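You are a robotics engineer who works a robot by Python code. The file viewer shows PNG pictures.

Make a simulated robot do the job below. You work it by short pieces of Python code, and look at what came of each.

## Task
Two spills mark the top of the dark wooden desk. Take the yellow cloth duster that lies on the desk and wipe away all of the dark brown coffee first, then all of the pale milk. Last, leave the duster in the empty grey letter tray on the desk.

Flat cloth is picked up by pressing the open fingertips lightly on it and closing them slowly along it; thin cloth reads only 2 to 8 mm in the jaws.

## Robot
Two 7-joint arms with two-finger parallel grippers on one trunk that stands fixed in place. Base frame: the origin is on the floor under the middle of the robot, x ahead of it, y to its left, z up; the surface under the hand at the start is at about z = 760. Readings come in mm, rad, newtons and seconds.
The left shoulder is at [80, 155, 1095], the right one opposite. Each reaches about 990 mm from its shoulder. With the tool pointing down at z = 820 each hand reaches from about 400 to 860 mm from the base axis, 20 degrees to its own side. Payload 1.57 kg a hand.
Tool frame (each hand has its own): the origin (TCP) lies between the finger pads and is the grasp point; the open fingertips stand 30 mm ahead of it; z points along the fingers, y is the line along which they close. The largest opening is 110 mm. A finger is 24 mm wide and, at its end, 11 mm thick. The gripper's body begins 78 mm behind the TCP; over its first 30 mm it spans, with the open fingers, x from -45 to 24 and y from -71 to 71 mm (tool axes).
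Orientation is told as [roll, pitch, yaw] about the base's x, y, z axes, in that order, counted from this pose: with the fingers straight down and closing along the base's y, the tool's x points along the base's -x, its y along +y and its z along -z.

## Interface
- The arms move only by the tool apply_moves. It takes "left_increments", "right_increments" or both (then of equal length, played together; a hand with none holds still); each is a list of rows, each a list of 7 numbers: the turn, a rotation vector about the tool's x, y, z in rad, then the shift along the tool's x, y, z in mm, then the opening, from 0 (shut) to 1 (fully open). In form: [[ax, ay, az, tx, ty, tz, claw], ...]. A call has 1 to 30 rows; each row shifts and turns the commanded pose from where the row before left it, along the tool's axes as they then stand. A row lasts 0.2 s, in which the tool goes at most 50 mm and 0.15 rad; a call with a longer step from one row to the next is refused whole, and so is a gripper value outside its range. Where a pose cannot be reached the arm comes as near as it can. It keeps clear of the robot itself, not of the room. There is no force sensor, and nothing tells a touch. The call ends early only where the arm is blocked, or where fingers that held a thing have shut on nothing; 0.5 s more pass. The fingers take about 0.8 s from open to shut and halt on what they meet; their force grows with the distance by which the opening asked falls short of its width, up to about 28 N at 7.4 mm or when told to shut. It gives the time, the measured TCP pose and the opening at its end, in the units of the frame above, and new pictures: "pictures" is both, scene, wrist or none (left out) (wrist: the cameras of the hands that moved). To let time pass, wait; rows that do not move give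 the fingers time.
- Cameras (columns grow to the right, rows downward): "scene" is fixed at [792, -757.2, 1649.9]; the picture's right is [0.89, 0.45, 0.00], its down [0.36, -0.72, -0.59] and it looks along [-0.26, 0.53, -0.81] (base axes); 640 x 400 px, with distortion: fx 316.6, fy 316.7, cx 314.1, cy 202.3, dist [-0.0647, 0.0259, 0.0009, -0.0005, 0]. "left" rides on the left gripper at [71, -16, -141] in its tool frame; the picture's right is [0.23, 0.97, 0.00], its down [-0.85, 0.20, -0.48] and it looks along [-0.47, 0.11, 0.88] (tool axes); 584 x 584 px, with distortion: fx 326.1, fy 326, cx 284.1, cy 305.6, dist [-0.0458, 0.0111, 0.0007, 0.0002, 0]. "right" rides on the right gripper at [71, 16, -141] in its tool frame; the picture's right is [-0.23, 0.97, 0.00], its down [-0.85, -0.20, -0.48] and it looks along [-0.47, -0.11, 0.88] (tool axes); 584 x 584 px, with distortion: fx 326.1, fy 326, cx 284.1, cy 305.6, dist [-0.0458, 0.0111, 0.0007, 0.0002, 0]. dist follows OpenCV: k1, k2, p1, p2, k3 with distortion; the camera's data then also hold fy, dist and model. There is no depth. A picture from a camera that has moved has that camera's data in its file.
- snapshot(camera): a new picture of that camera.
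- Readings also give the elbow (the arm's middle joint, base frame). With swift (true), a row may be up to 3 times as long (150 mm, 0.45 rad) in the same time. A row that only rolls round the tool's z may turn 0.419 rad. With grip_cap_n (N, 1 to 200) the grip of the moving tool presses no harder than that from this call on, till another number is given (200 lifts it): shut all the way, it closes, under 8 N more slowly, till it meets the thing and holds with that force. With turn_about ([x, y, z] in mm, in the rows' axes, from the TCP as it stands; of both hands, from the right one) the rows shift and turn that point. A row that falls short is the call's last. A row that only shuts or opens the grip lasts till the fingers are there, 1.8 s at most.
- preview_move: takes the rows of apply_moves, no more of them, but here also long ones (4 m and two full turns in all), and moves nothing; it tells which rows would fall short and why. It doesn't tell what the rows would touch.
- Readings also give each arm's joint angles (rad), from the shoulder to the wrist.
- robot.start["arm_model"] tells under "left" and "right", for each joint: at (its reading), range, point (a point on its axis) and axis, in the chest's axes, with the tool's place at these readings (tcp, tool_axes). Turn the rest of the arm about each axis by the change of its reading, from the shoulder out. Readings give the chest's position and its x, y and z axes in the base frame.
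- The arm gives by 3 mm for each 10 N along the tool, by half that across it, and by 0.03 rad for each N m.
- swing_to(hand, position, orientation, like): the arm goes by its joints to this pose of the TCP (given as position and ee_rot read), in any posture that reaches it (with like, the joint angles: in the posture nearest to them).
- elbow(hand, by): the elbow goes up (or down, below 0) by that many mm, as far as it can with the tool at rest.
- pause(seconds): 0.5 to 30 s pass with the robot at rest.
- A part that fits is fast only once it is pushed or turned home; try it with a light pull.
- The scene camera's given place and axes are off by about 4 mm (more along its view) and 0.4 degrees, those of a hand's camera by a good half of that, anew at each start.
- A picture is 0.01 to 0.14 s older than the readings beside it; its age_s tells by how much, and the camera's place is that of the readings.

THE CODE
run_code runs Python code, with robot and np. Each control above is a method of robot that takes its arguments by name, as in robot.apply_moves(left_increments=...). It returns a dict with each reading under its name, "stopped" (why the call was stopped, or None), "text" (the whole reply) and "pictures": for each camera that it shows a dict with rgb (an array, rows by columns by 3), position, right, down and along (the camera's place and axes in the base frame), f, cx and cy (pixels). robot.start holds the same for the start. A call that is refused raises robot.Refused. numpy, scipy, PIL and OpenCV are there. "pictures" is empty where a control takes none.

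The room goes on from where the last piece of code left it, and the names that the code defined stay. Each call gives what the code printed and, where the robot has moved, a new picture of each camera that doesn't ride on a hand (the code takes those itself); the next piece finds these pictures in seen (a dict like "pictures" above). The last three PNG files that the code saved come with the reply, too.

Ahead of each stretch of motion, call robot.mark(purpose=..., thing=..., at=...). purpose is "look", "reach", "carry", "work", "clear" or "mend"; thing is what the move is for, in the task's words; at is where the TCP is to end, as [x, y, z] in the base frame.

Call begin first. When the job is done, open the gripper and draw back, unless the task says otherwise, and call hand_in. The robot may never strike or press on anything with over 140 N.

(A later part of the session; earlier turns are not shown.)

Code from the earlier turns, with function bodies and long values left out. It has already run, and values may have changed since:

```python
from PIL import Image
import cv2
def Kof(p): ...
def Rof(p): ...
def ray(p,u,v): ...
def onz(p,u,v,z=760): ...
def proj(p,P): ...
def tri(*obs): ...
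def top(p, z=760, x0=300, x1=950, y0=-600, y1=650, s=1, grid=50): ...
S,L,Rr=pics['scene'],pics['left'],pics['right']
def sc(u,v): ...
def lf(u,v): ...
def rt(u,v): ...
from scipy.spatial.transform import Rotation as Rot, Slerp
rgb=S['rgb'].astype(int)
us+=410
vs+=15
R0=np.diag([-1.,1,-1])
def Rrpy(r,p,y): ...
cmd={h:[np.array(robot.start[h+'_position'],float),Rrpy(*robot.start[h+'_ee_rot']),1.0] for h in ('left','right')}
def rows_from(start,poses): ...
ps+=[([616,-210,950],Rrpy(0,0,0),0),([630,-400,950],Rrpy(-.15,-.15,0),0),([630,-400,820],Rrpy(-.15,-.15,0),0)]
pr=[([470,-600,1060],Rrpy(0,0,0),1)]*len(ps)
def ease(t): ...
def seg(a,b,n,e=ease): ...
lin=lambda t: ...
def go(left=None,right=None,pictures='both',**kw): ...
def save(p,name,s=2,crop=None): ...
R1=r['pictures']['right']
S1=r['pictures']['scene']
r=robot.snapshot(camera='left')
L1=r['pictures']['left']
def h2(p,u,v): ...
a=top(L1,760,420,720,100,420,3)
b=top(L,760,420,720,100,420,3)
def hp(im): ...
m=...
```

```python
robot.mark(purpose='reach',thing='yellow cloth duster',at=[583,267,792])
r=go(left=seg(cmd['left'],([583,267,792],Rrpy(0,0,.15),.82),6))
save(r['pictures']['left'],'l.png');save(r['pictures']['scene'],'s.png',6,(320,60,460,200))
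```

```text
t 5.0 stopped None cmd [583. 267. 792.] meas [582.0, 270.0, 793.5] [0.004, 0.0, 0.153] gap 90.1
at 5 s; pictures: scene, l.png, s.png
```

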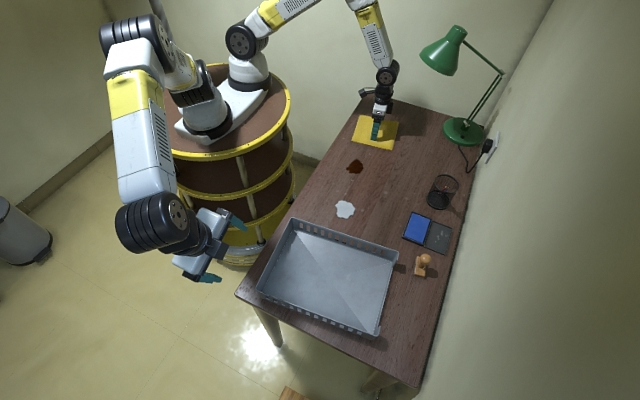

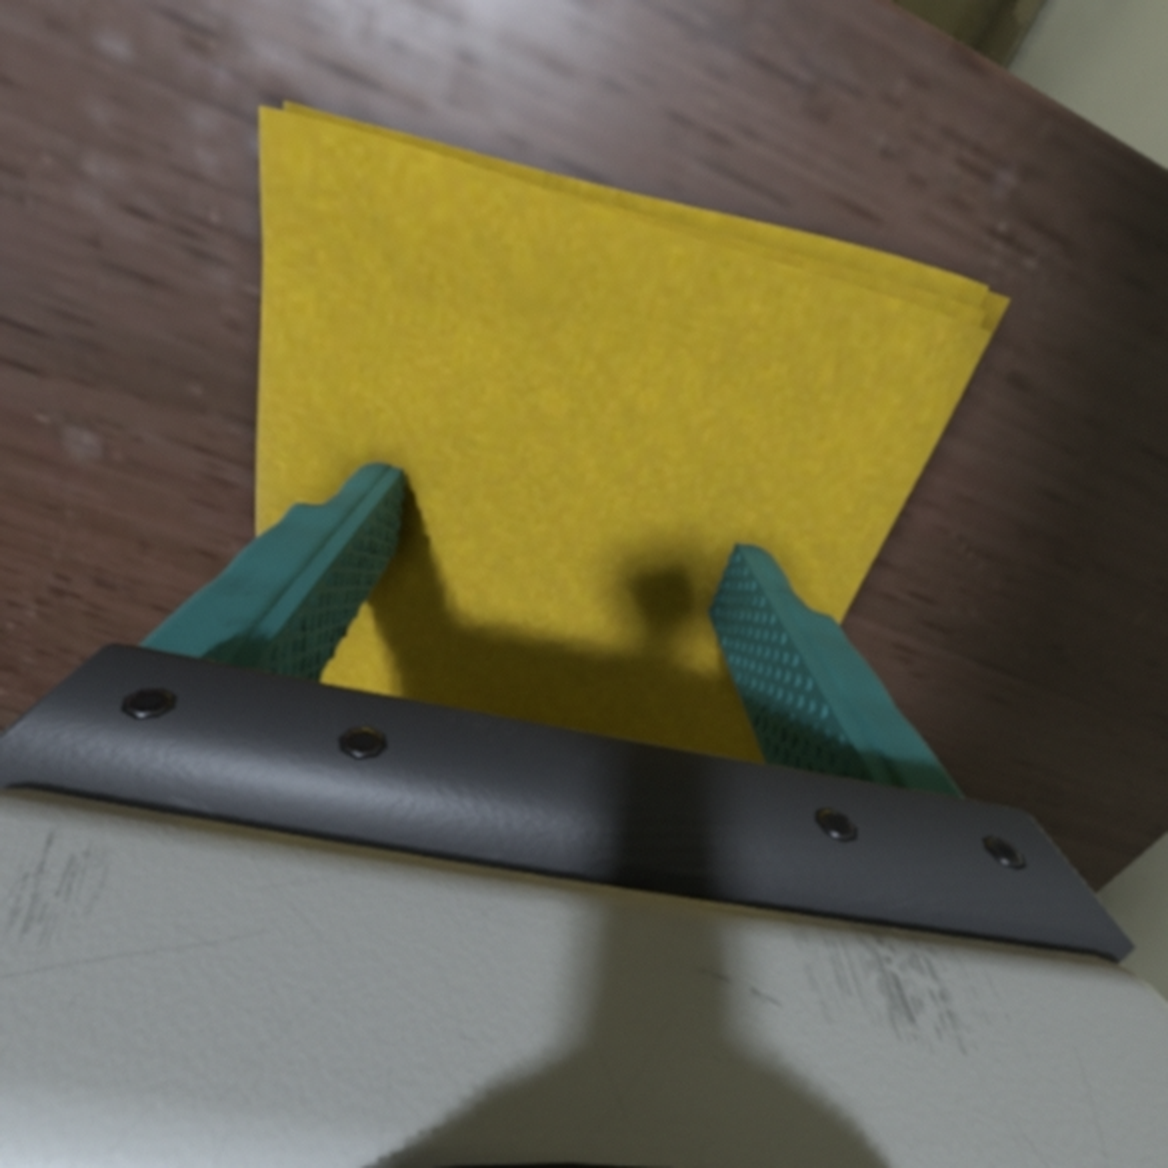

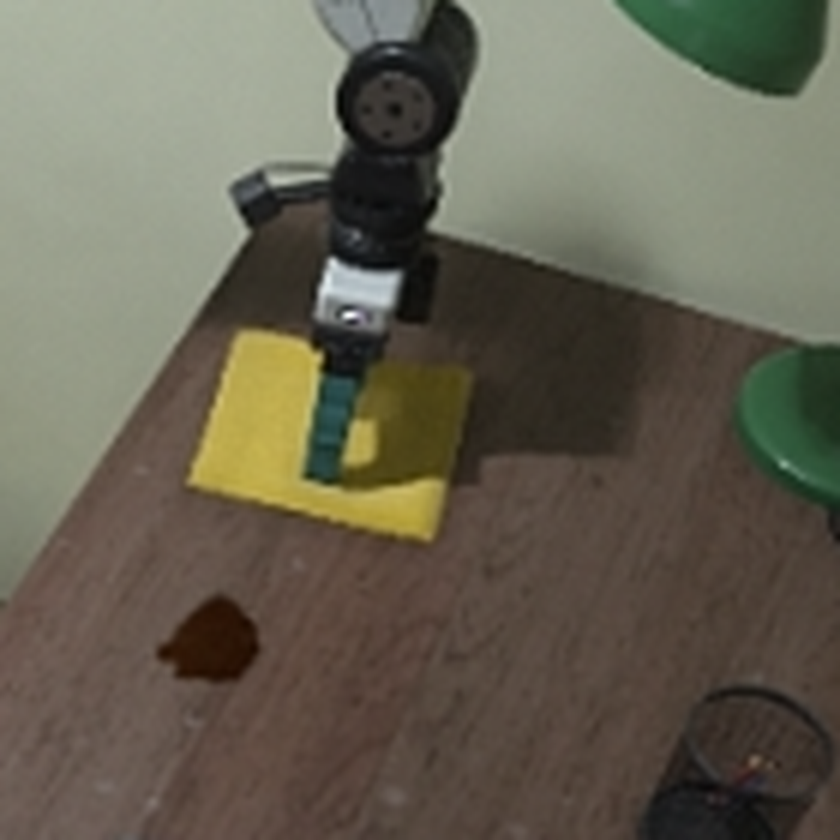

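```python
robot.mark(purpose='reach',thing='yellow cloth duster',at=[583,267,791])
a=([583,267,791],Rrpy(0,0,.15),.78)
ps=[a]+seg(a,([583,267,791],Rrpy(0,0,.15),0),12,lin)
r=go(left=ps)
save(r['pictures']['left'],'l.png');save(r['pictures']['scene'],'s.png',6,(320,60,460,200))
```

```text
t 10.9 stopped stopped in row 12 (left hand): the held thing left the tool; the commanded pose is now the measured one cmd [583. 267. 791.] meas [584.0, 268.7, 795.0] [0.005, -0.008, 0.154] gap 7.0
at 11 s; pictures: scene, l.png, s.png
```

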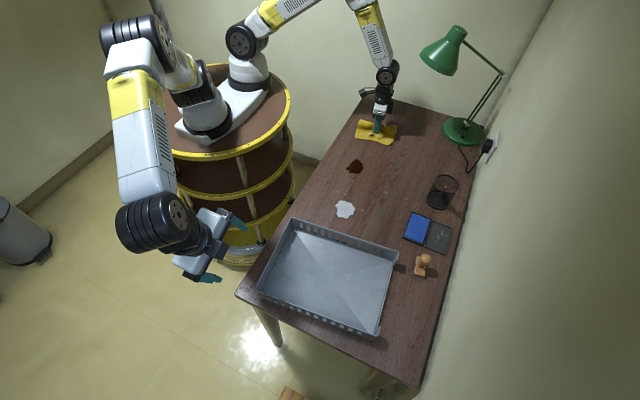

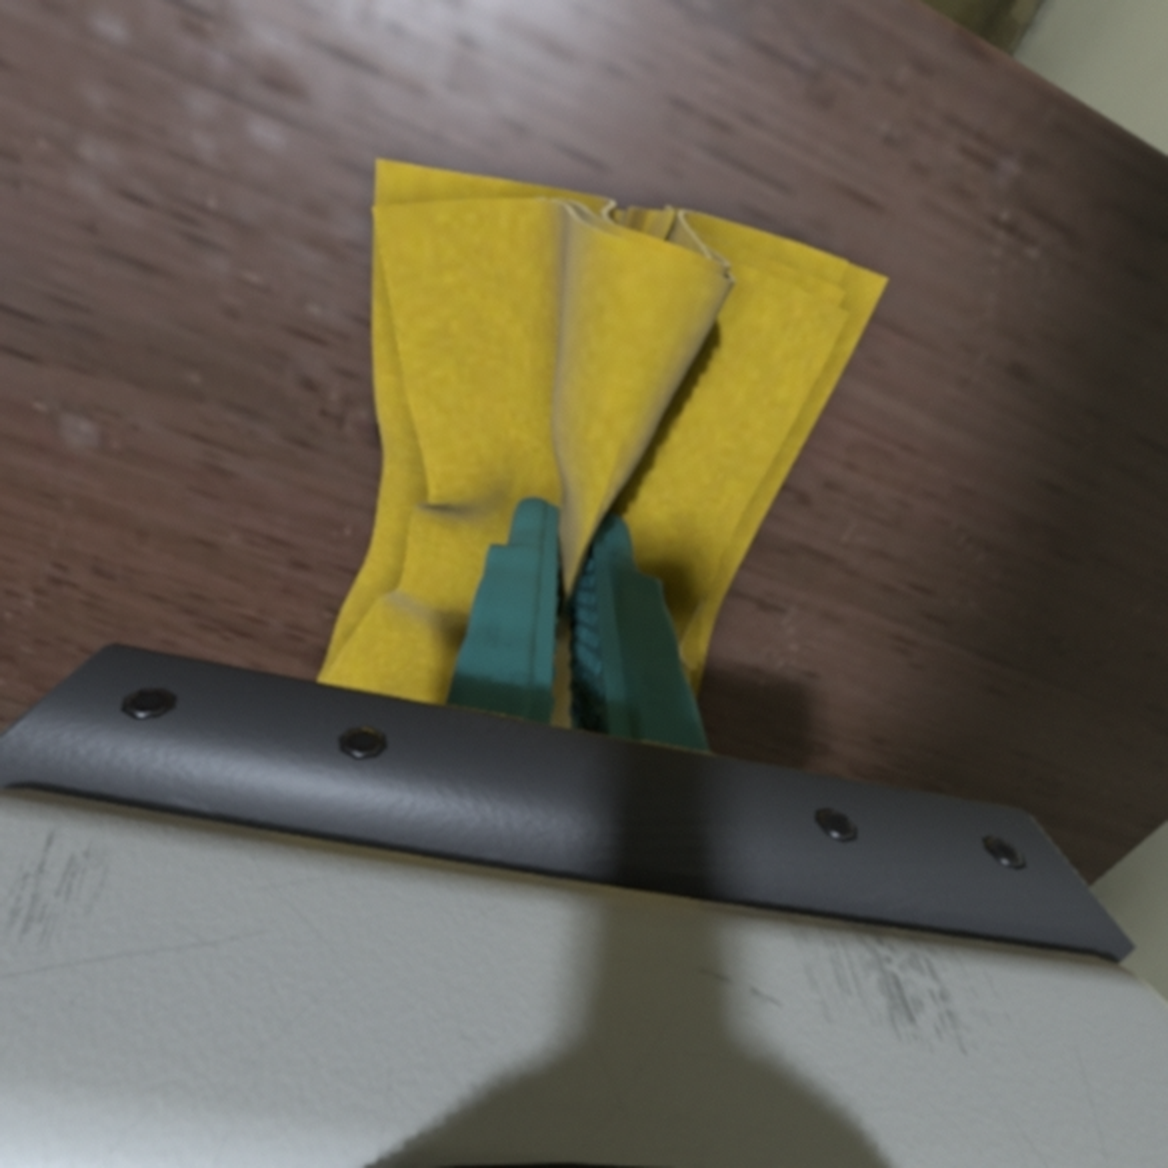

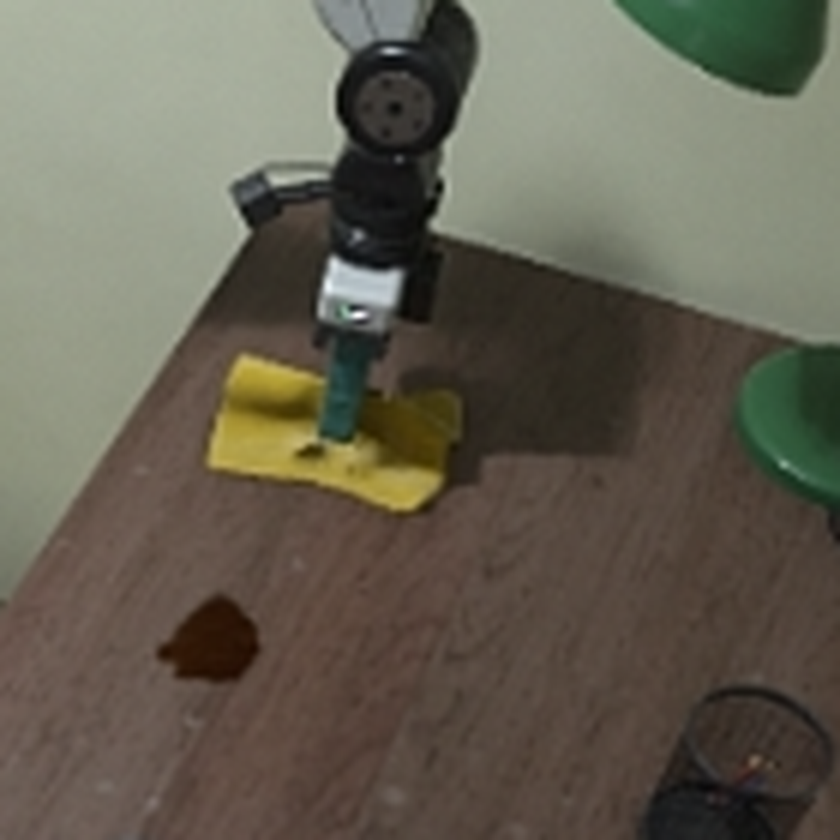

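```python
def sync(r,g=0):
    cmd['left']=[np.array(r['left_position'],float),Rrpy(*r['left_ee_rot']),g]
sync(r)
r=go(left=[(cmd['left'][0],cmd['left'][1],0)])
save(r['pictures']['left'],'l.png');save(r['pictures']['scene'],'s.png',6,(320,60,460,200))
Image.fromarray(top(r['pictures']['left'],763,420,720,100,420,3)).save('t.png')
```

```text
t 16.1 stopped None cmd [584.  268.7 795. ] meas [583.9, 268.6, 794.5] [0.007, -0.01, 0.153] gap 6.5
at 16 s; pictures: scene, l.png, s.png, t.png
```

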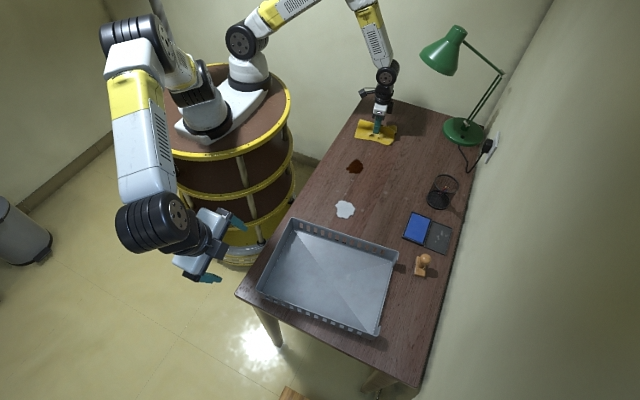

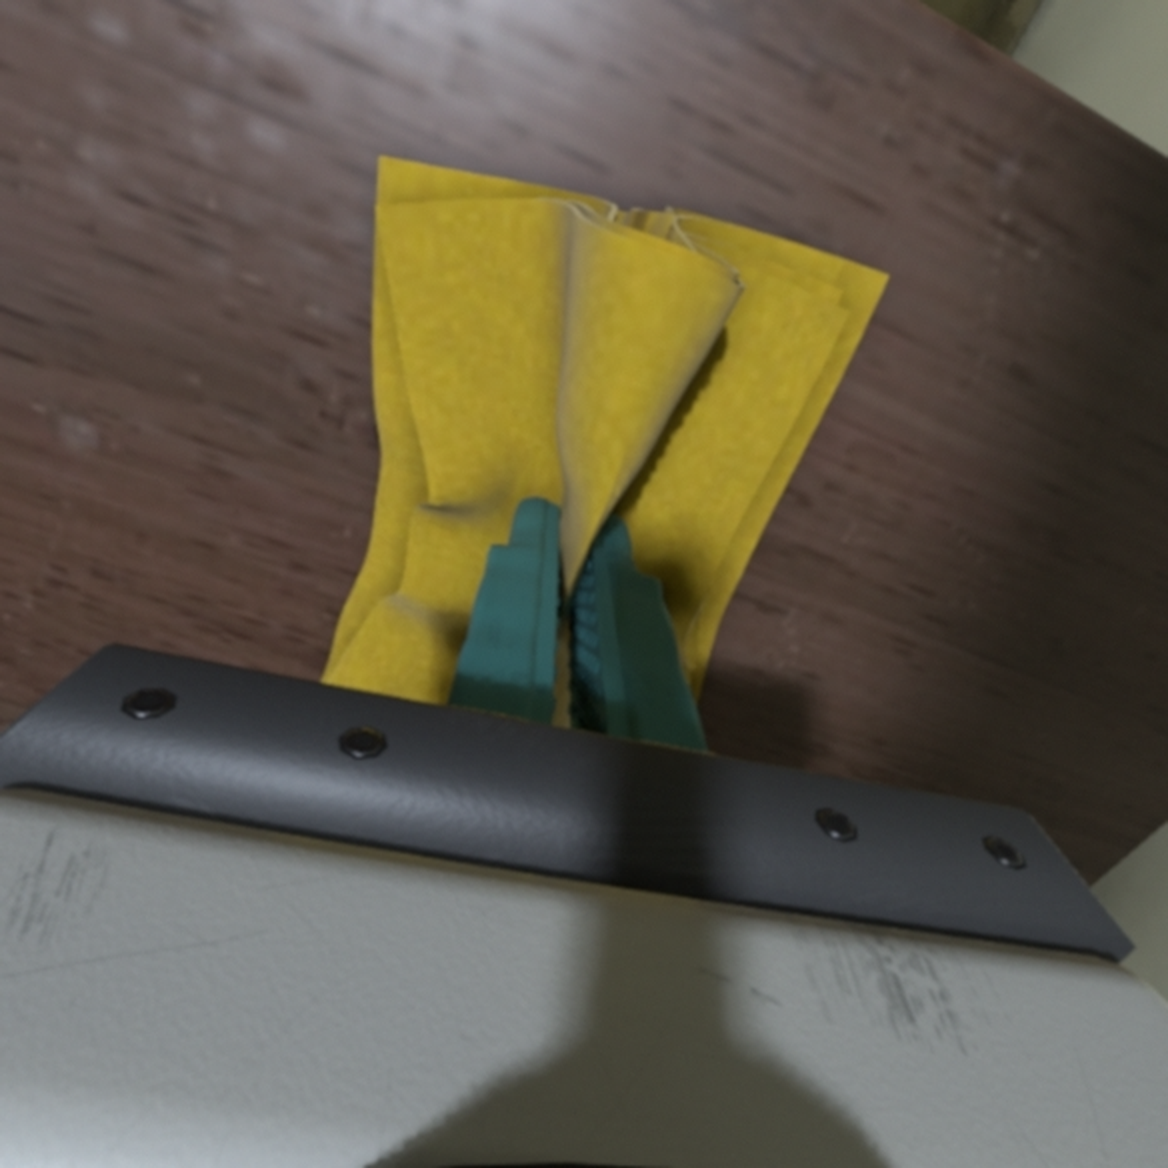

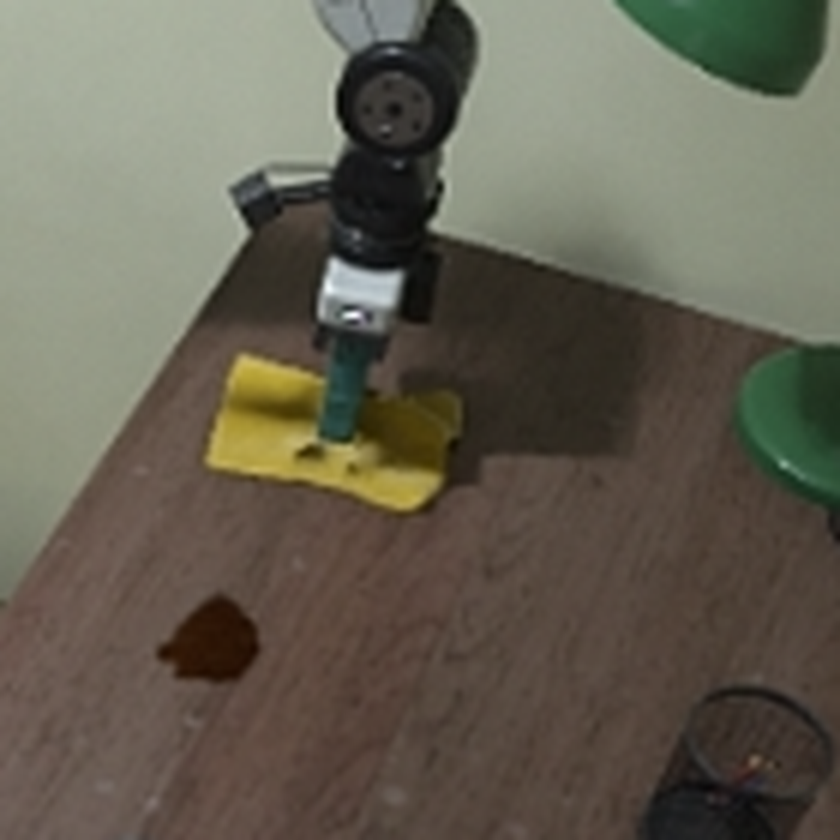

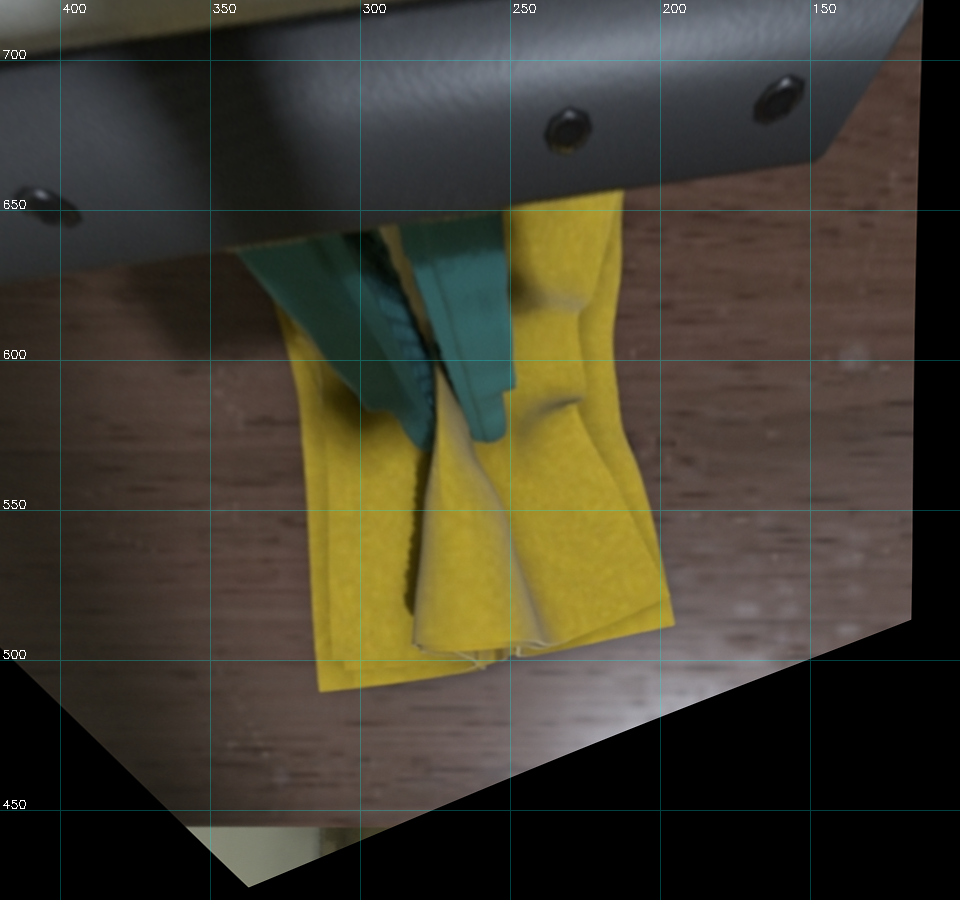

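```python
Rw=Rrpy(0,0,.13)
robot.mark(purpose='carry',thing='yellow cloth duster',at=[578,125,792])
ps=seg(cmd['left'],([578,125,792],Rw,0),8)
ps=[(p+np.array([0,0,h]),R,g) for (p,R,g),h in zip(ps,[5,9,11,11,10,7,3,0])]
r=go(left=ps)
Image.fromarray(top(r['pictures']['left'],761,420,720,-130,300,2.5)).save('t0.png')
if r['stopped'] is None:
    robot.mark(purpose='work',thing='dark brown coffee',at=[576,-10,792])
    r=go(left=seg(cmd['left'],([576,-10,792],Rw,0),10))
save(r['pictures']['left'],'l.png');save(r['pictures']['scene'],'s.png',6,(290,100,430,240))
```

```text
t 18.0 stopped None cmd [578. 125. 792.] meas [577.4, 127.4, 792.4] [0.004, -0.003, 0.132] gap 6.5
t 20.6 stopped None cmd [576. -10. 792.] meas [575.5, -9.6, 793.2] [0.007, -0.003, 0.129] gap 6.5
at 21 s; pictures: scene, t0.png, l.png, s.png
```

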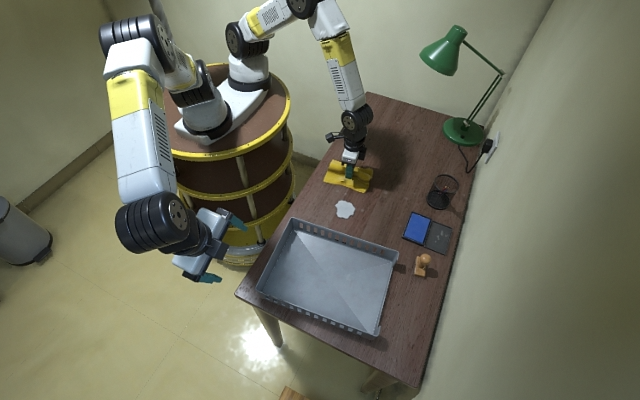

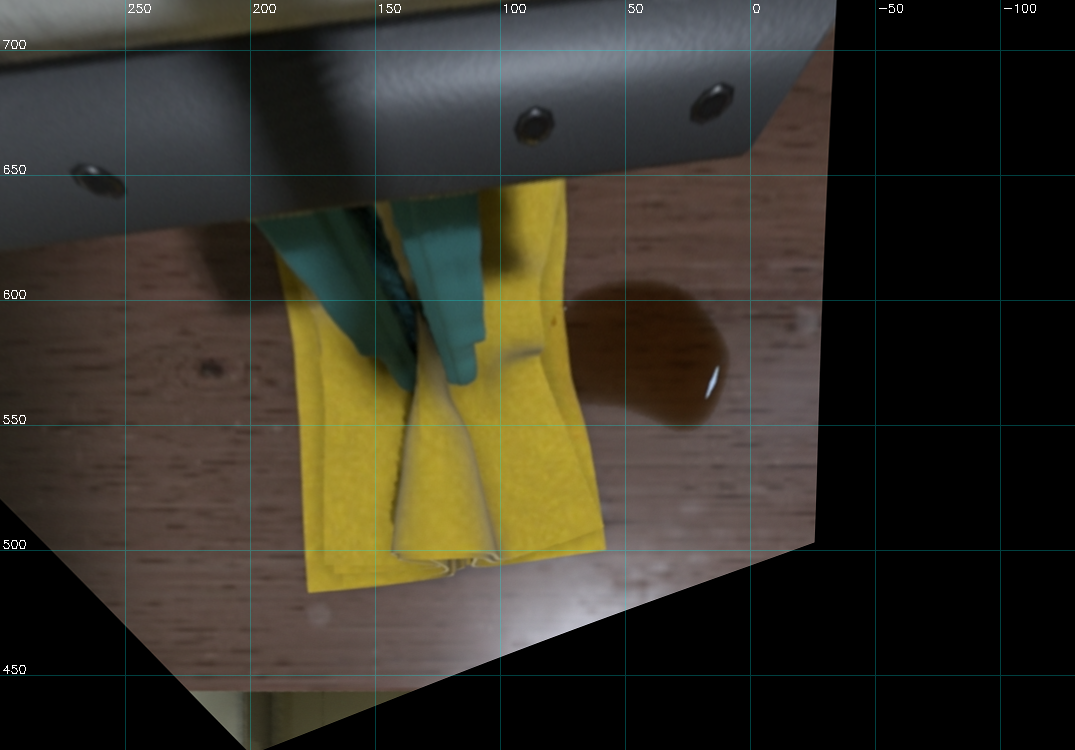

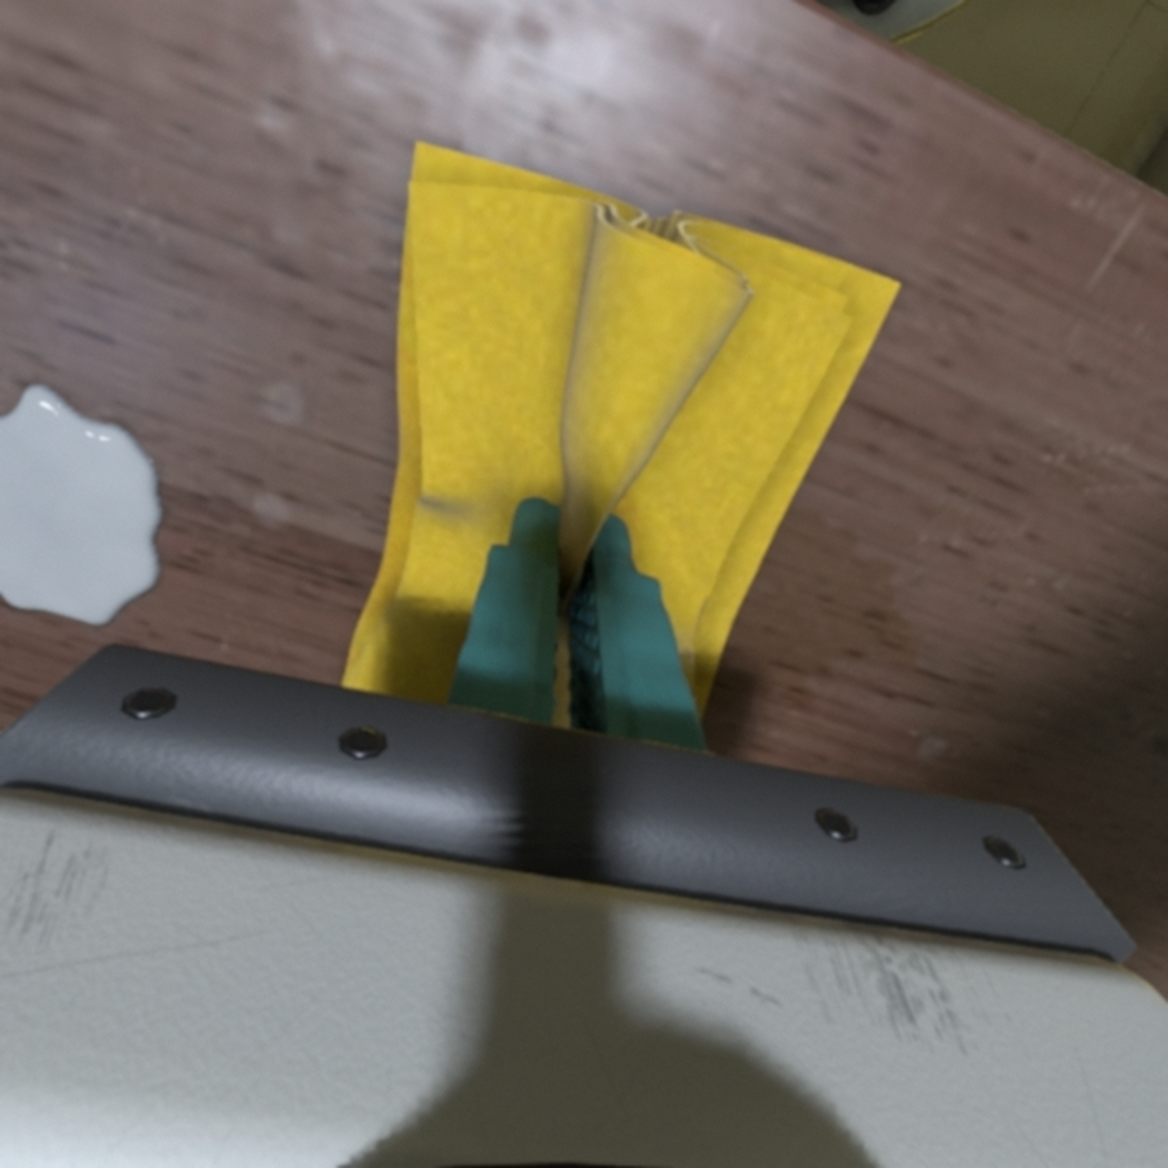

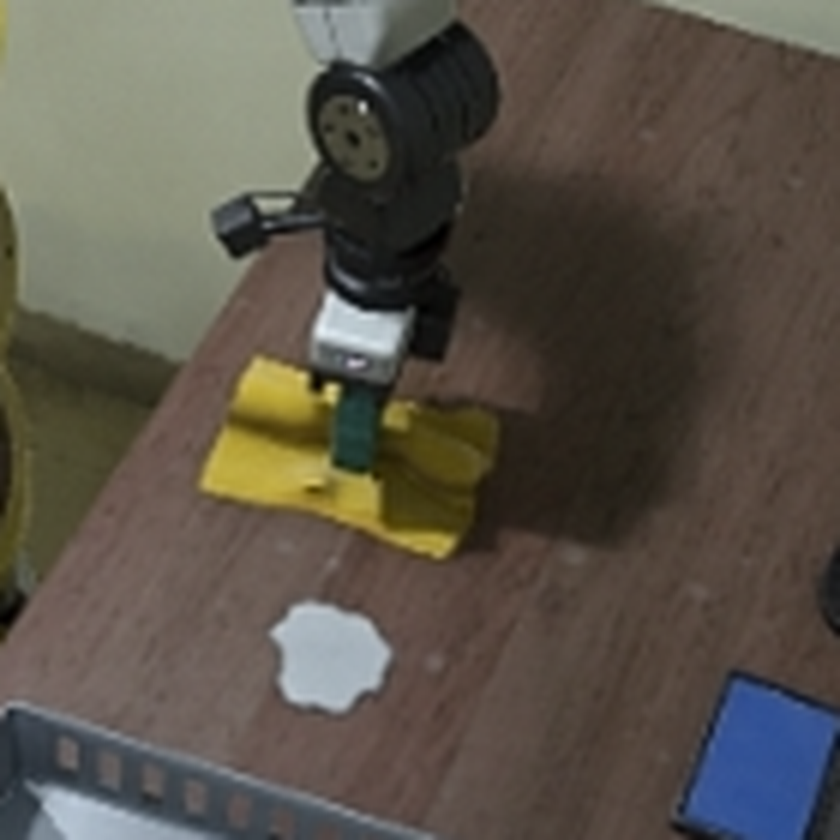

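```python
La=r['pictures']['left']
robot.mark(purpose='work',thing='dark brown coffee',at=[580,112,791.5])
r=go(left=seg(cmd['left'],([580,112,791.5],Rw,0),9))
Lb=r['pictures']['left']
Image.fromarray(np.vstack([top(La,761,470,680,-130,200,3,0),top(Lb,761,470,680,-130,200,3,0)])).save('t.png')
save(Lb,'l.png')
p=robot.snapshot(camera='right')['pictures']['right'];save(p,'r.png',6,(424,100,584,260))
```

```text
t 22.7 stopped None cmd [580.  112.  791.5] meas [580.0, 111.2, 793.0] [-0.005, -0.004, 0.128] gap 6.5
at 23 s; pictures: scene, t.png, l.png, r.png
```

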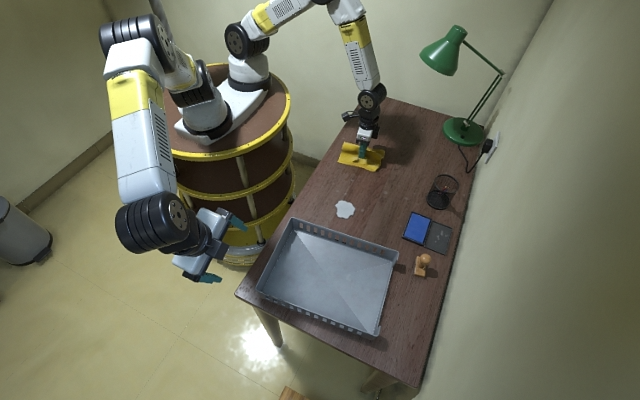

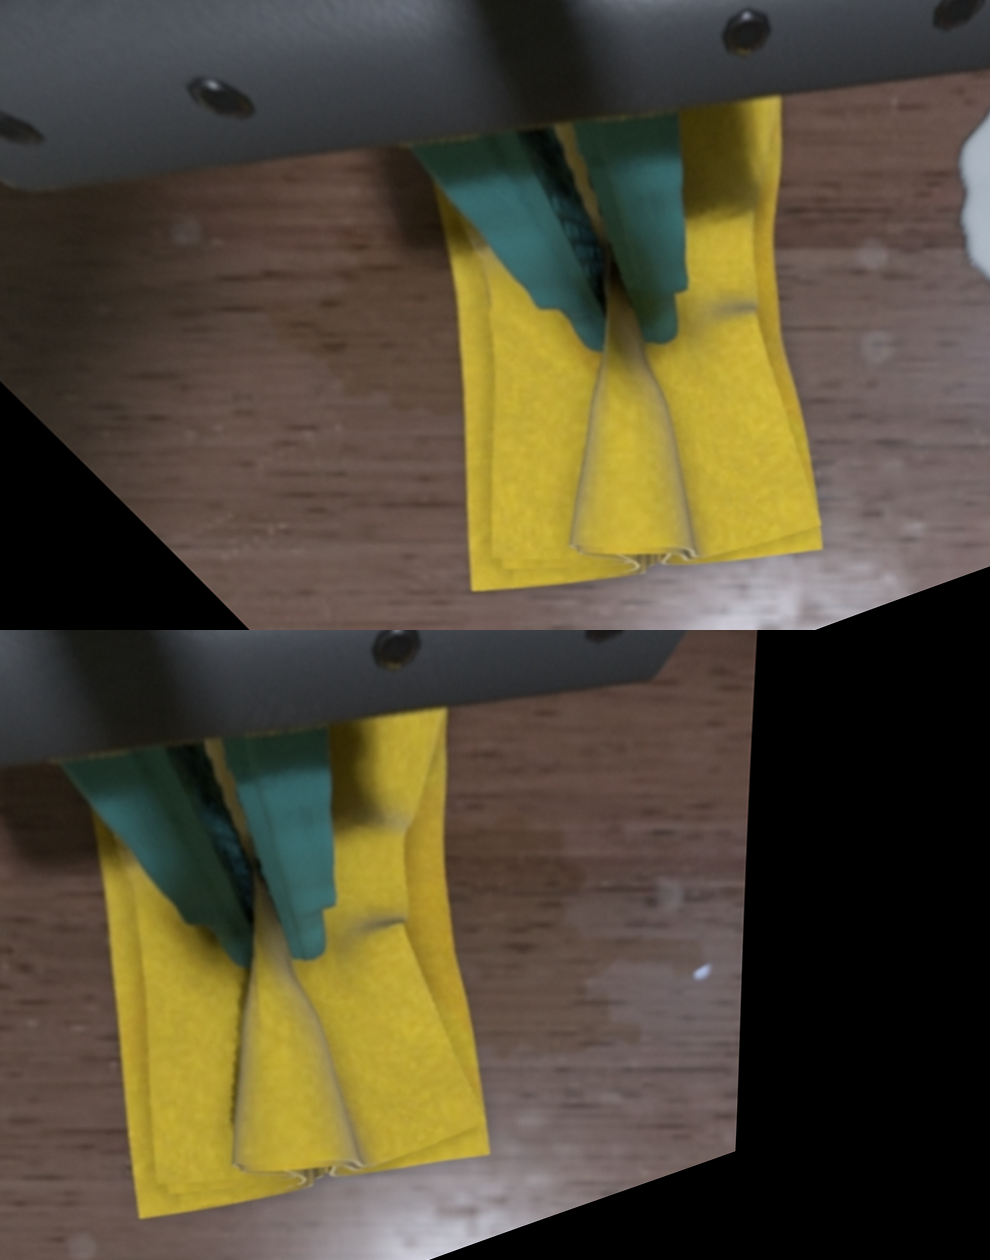

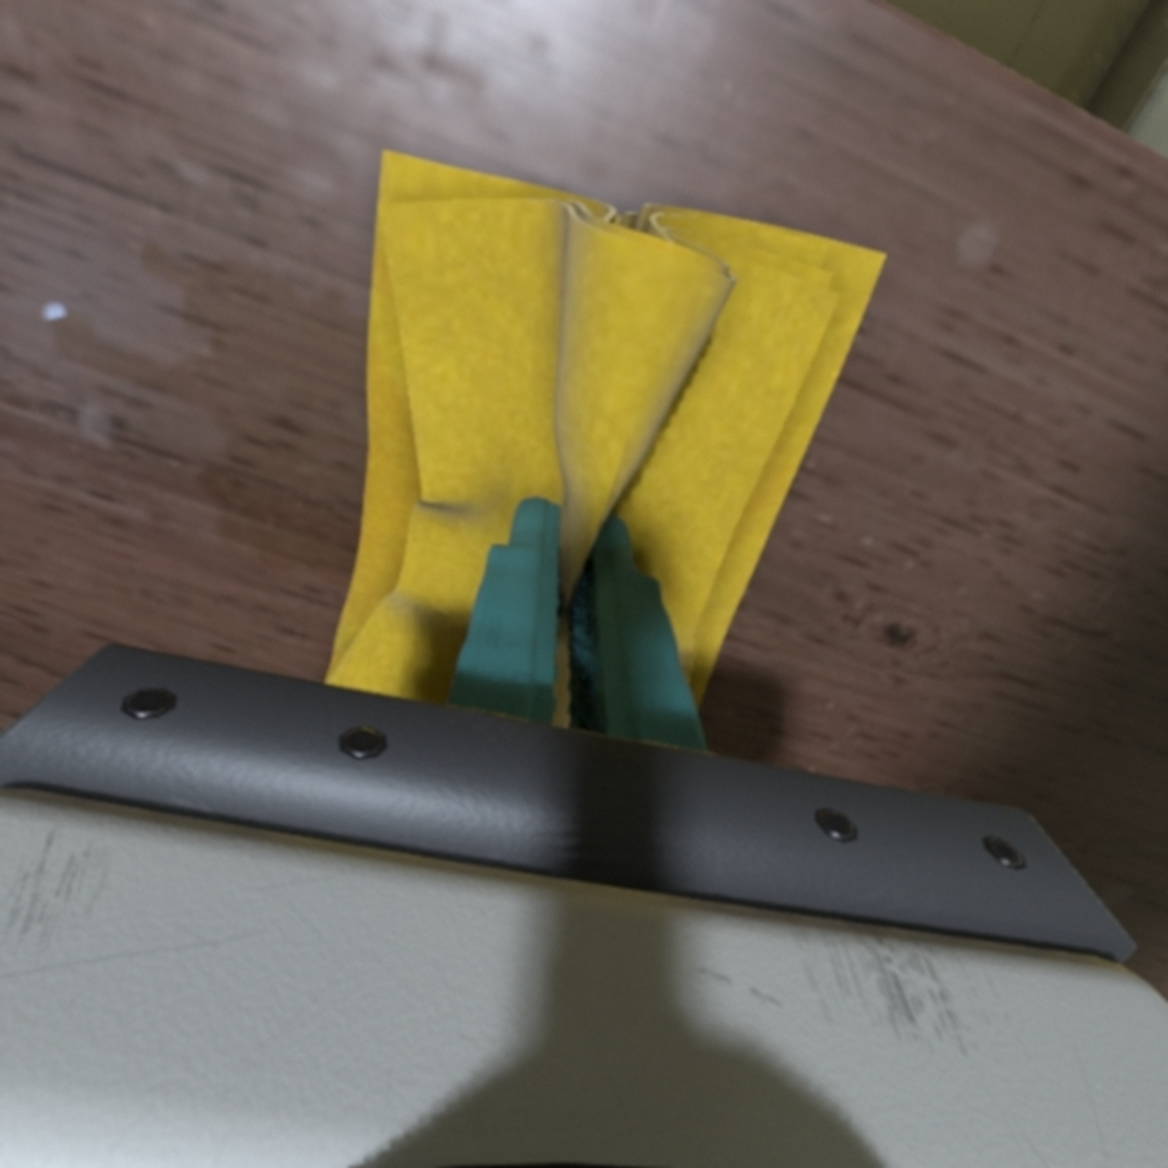

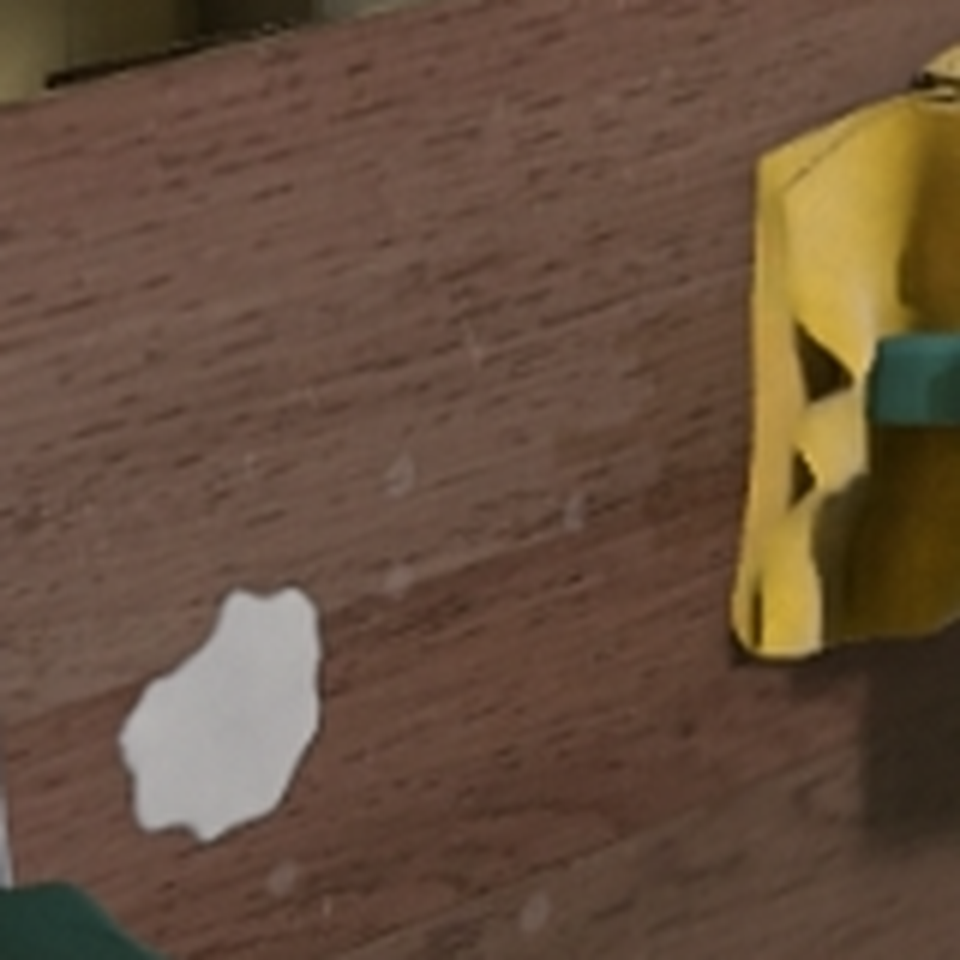

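```python
def avg(c,n=4):
    ps=[robot.snapshot(camera=c)['pictures'][c] for _ in range(n)]
    p=dict(ps[-1]);p['rgb']=np.mean([q['rgb'] for q in ps],0).astype(np.float32);return p
def ratio(pa,pb,box=(480,720,-260,200),s=2.5,gain=600,sig=3):
    A=top(dict(pa,rgb=pa['rgb'].astype(np.float32)),761,*box,s,0);B=top(dict(pa,rgb=pb['rgb'].astype(np.float32)),761,*box,s,0)
    A=cv2.GaussianBlur(A,(0,0),sig);B=cv2.GaussianBlur(B,(0,0),sig)
    d=np.log((np.maximum(A,0)+2)/(np.maximum(B,0)+2));d-=np.median(d.reshape(-1,3),0)
    return np.clip(128+gain*d,0,255).astype(np.uint8)
def chroma(p,box=(480,720,-260,200),s=2.5):
    A=cv2.GaussianBlur(top(dict(p,rgb=p['rgb'].astype(np.float32)),761,*box,s,0),(0,0),2)
    d=np.log((np.maximum(A[...,0],0)+2)/(np.maximum(A[...,2],0)+2))
    return cv2.applyColorMap(np.clip((d-0.05)/0.5*255,0,255).astype(np.uint8),cv2.COLORMAP_TURBO)[...,::-1]
pr=avg('right');psn=avg('scene');pl=avg('left')
Image.fromarray(np.vstack([ratio(pr,R1),ratio(psn,S1)])).save('d.png')
Image.fromarray(np.vstack([chroma(La),chroma(pl)])).save('c.png')
```

```text
at 23 s; pictures: d.png, c.png
```

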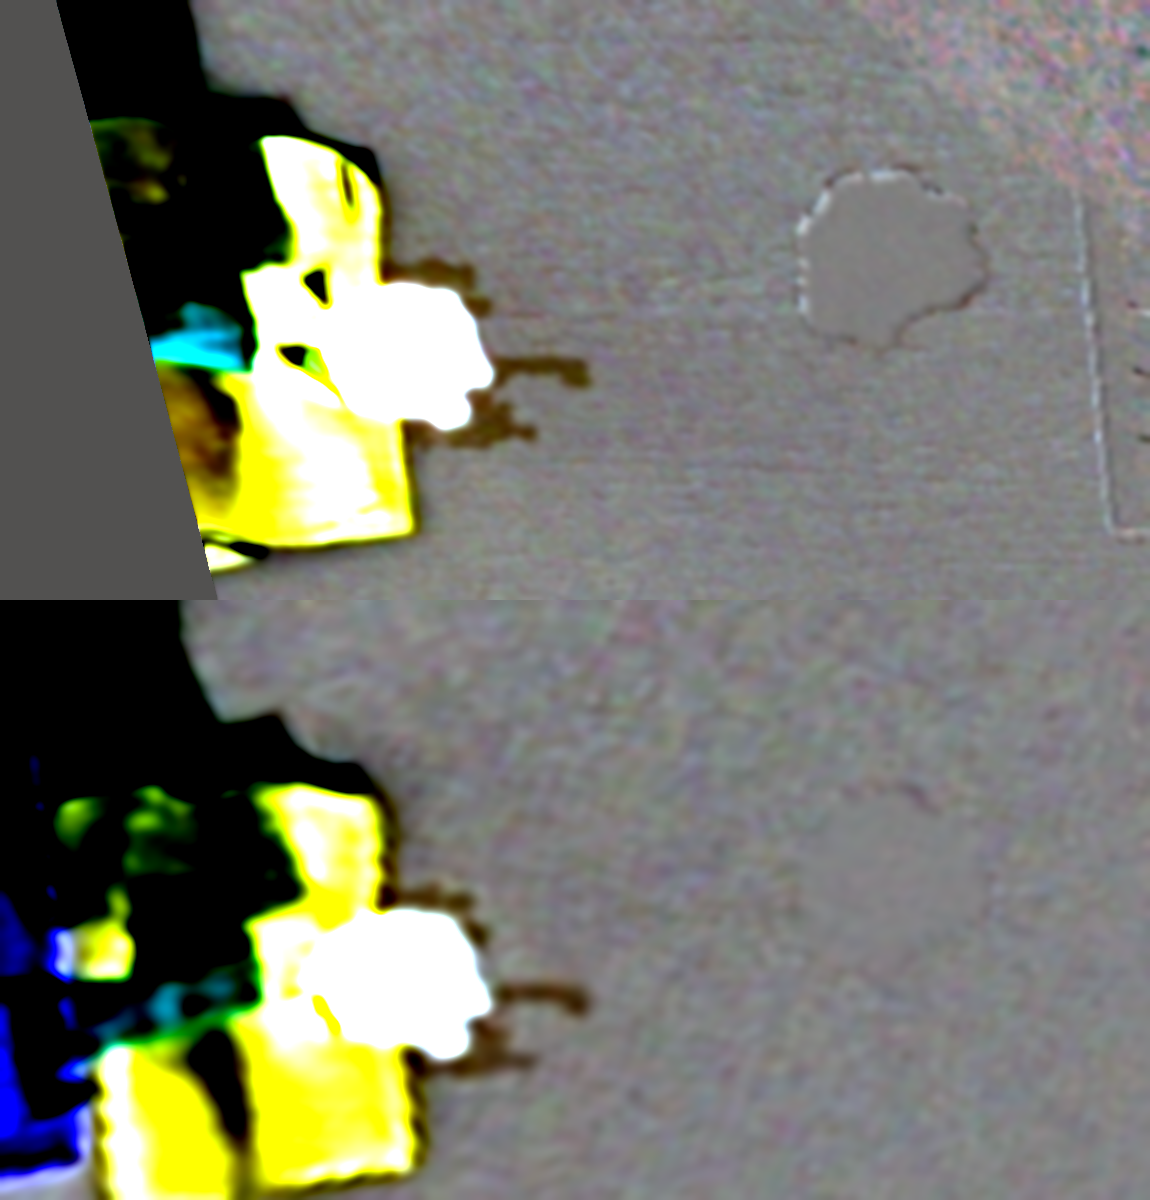

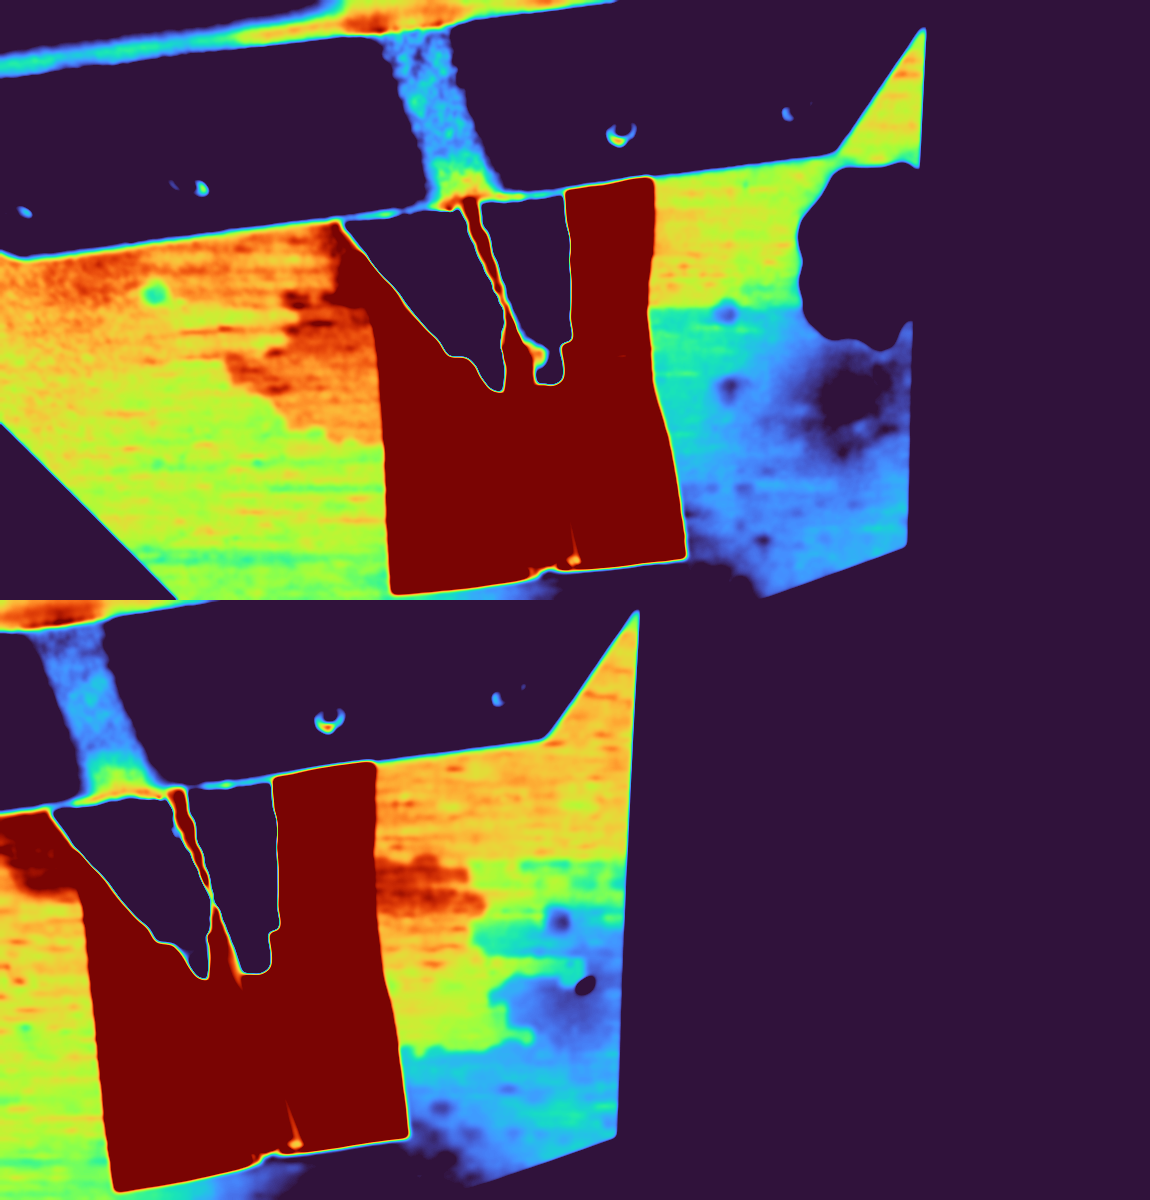

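```python
from scipy.ndimage import gaussian_filter1d
def path(pts,step=16,R=None,rnd=8):
    R=Rw if R is None else R
    P=np.array([cmd['left'][0]]+[list(p) for p in pts],float)
    d=np.r_[0,np.cumsum(np.linalg.norm(np.diff(P,axis=0),axis=1))]
    s=np.linspace(0,d[-1],int(d[-1])+1)
    Q=np.stack([np.interp(s,d,P[:,k]) for k in range(3)],1)
    Q=gaussian_filter1d(np.vstack([np.repeat(Q[:1],5*rnd,0),Q,np.repeat(Q[-1:],5*rnd,0)]),rnd,axis=0,mode='nearest')
    d=np.r_[0,np.cumsum(np.linalg.norm(np.diff(Q,axis=0),axis=1)+1e-9)]
    n=int(np.ceil(d[-1]/step))+1
    w=np.ones(n);w[0]=w[-1]=.5
    s=np.cumsum(w)/w.sum()*d[-1]
    sl=Slerp([0,1],Rot.from_matrix([cmd['left'][1],R]))
    return [(np.array([np.interp(t,d,Q[:,k]) for k in range(3)]),sl(min(1,t/d[-1])).as_matrix(),0) for t in s]
def check(box=(480,720,-260,200)):
    global pr,psn,pl
    pr=avg('right');psn=avg('scene');pl=avg('left')
    Image.fromarray(np.vstack([ratio(pr,R1,box),chroma(pr,box)])).save('d.png')
    t=top(dict(pl,rgb=pl['rgb'].astype(np.uint8)),761,*box,2.5,50)
    Image.fromarray(np.vstack([t,chroma(pl,box)])).save('c.png')
robot.mark(purpose='work',thing='dark brown coffee',at=[600,125,789.5])
ps=path([(555,85,789.5),(555,-32,789.5),(600,-32,789.5),(600,125,789.5)])
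print(len(ps))
r=go(left=ps,pictures='none');check()
```

```text
23
t 27.7 stopped None cmd [600.  125.  789.5] meas [599.0, 119.0, 793.8] [-0.01, -0.004, 0.126] gap 6.5
at 28 s; pictures: scene, d.png, c.png
```

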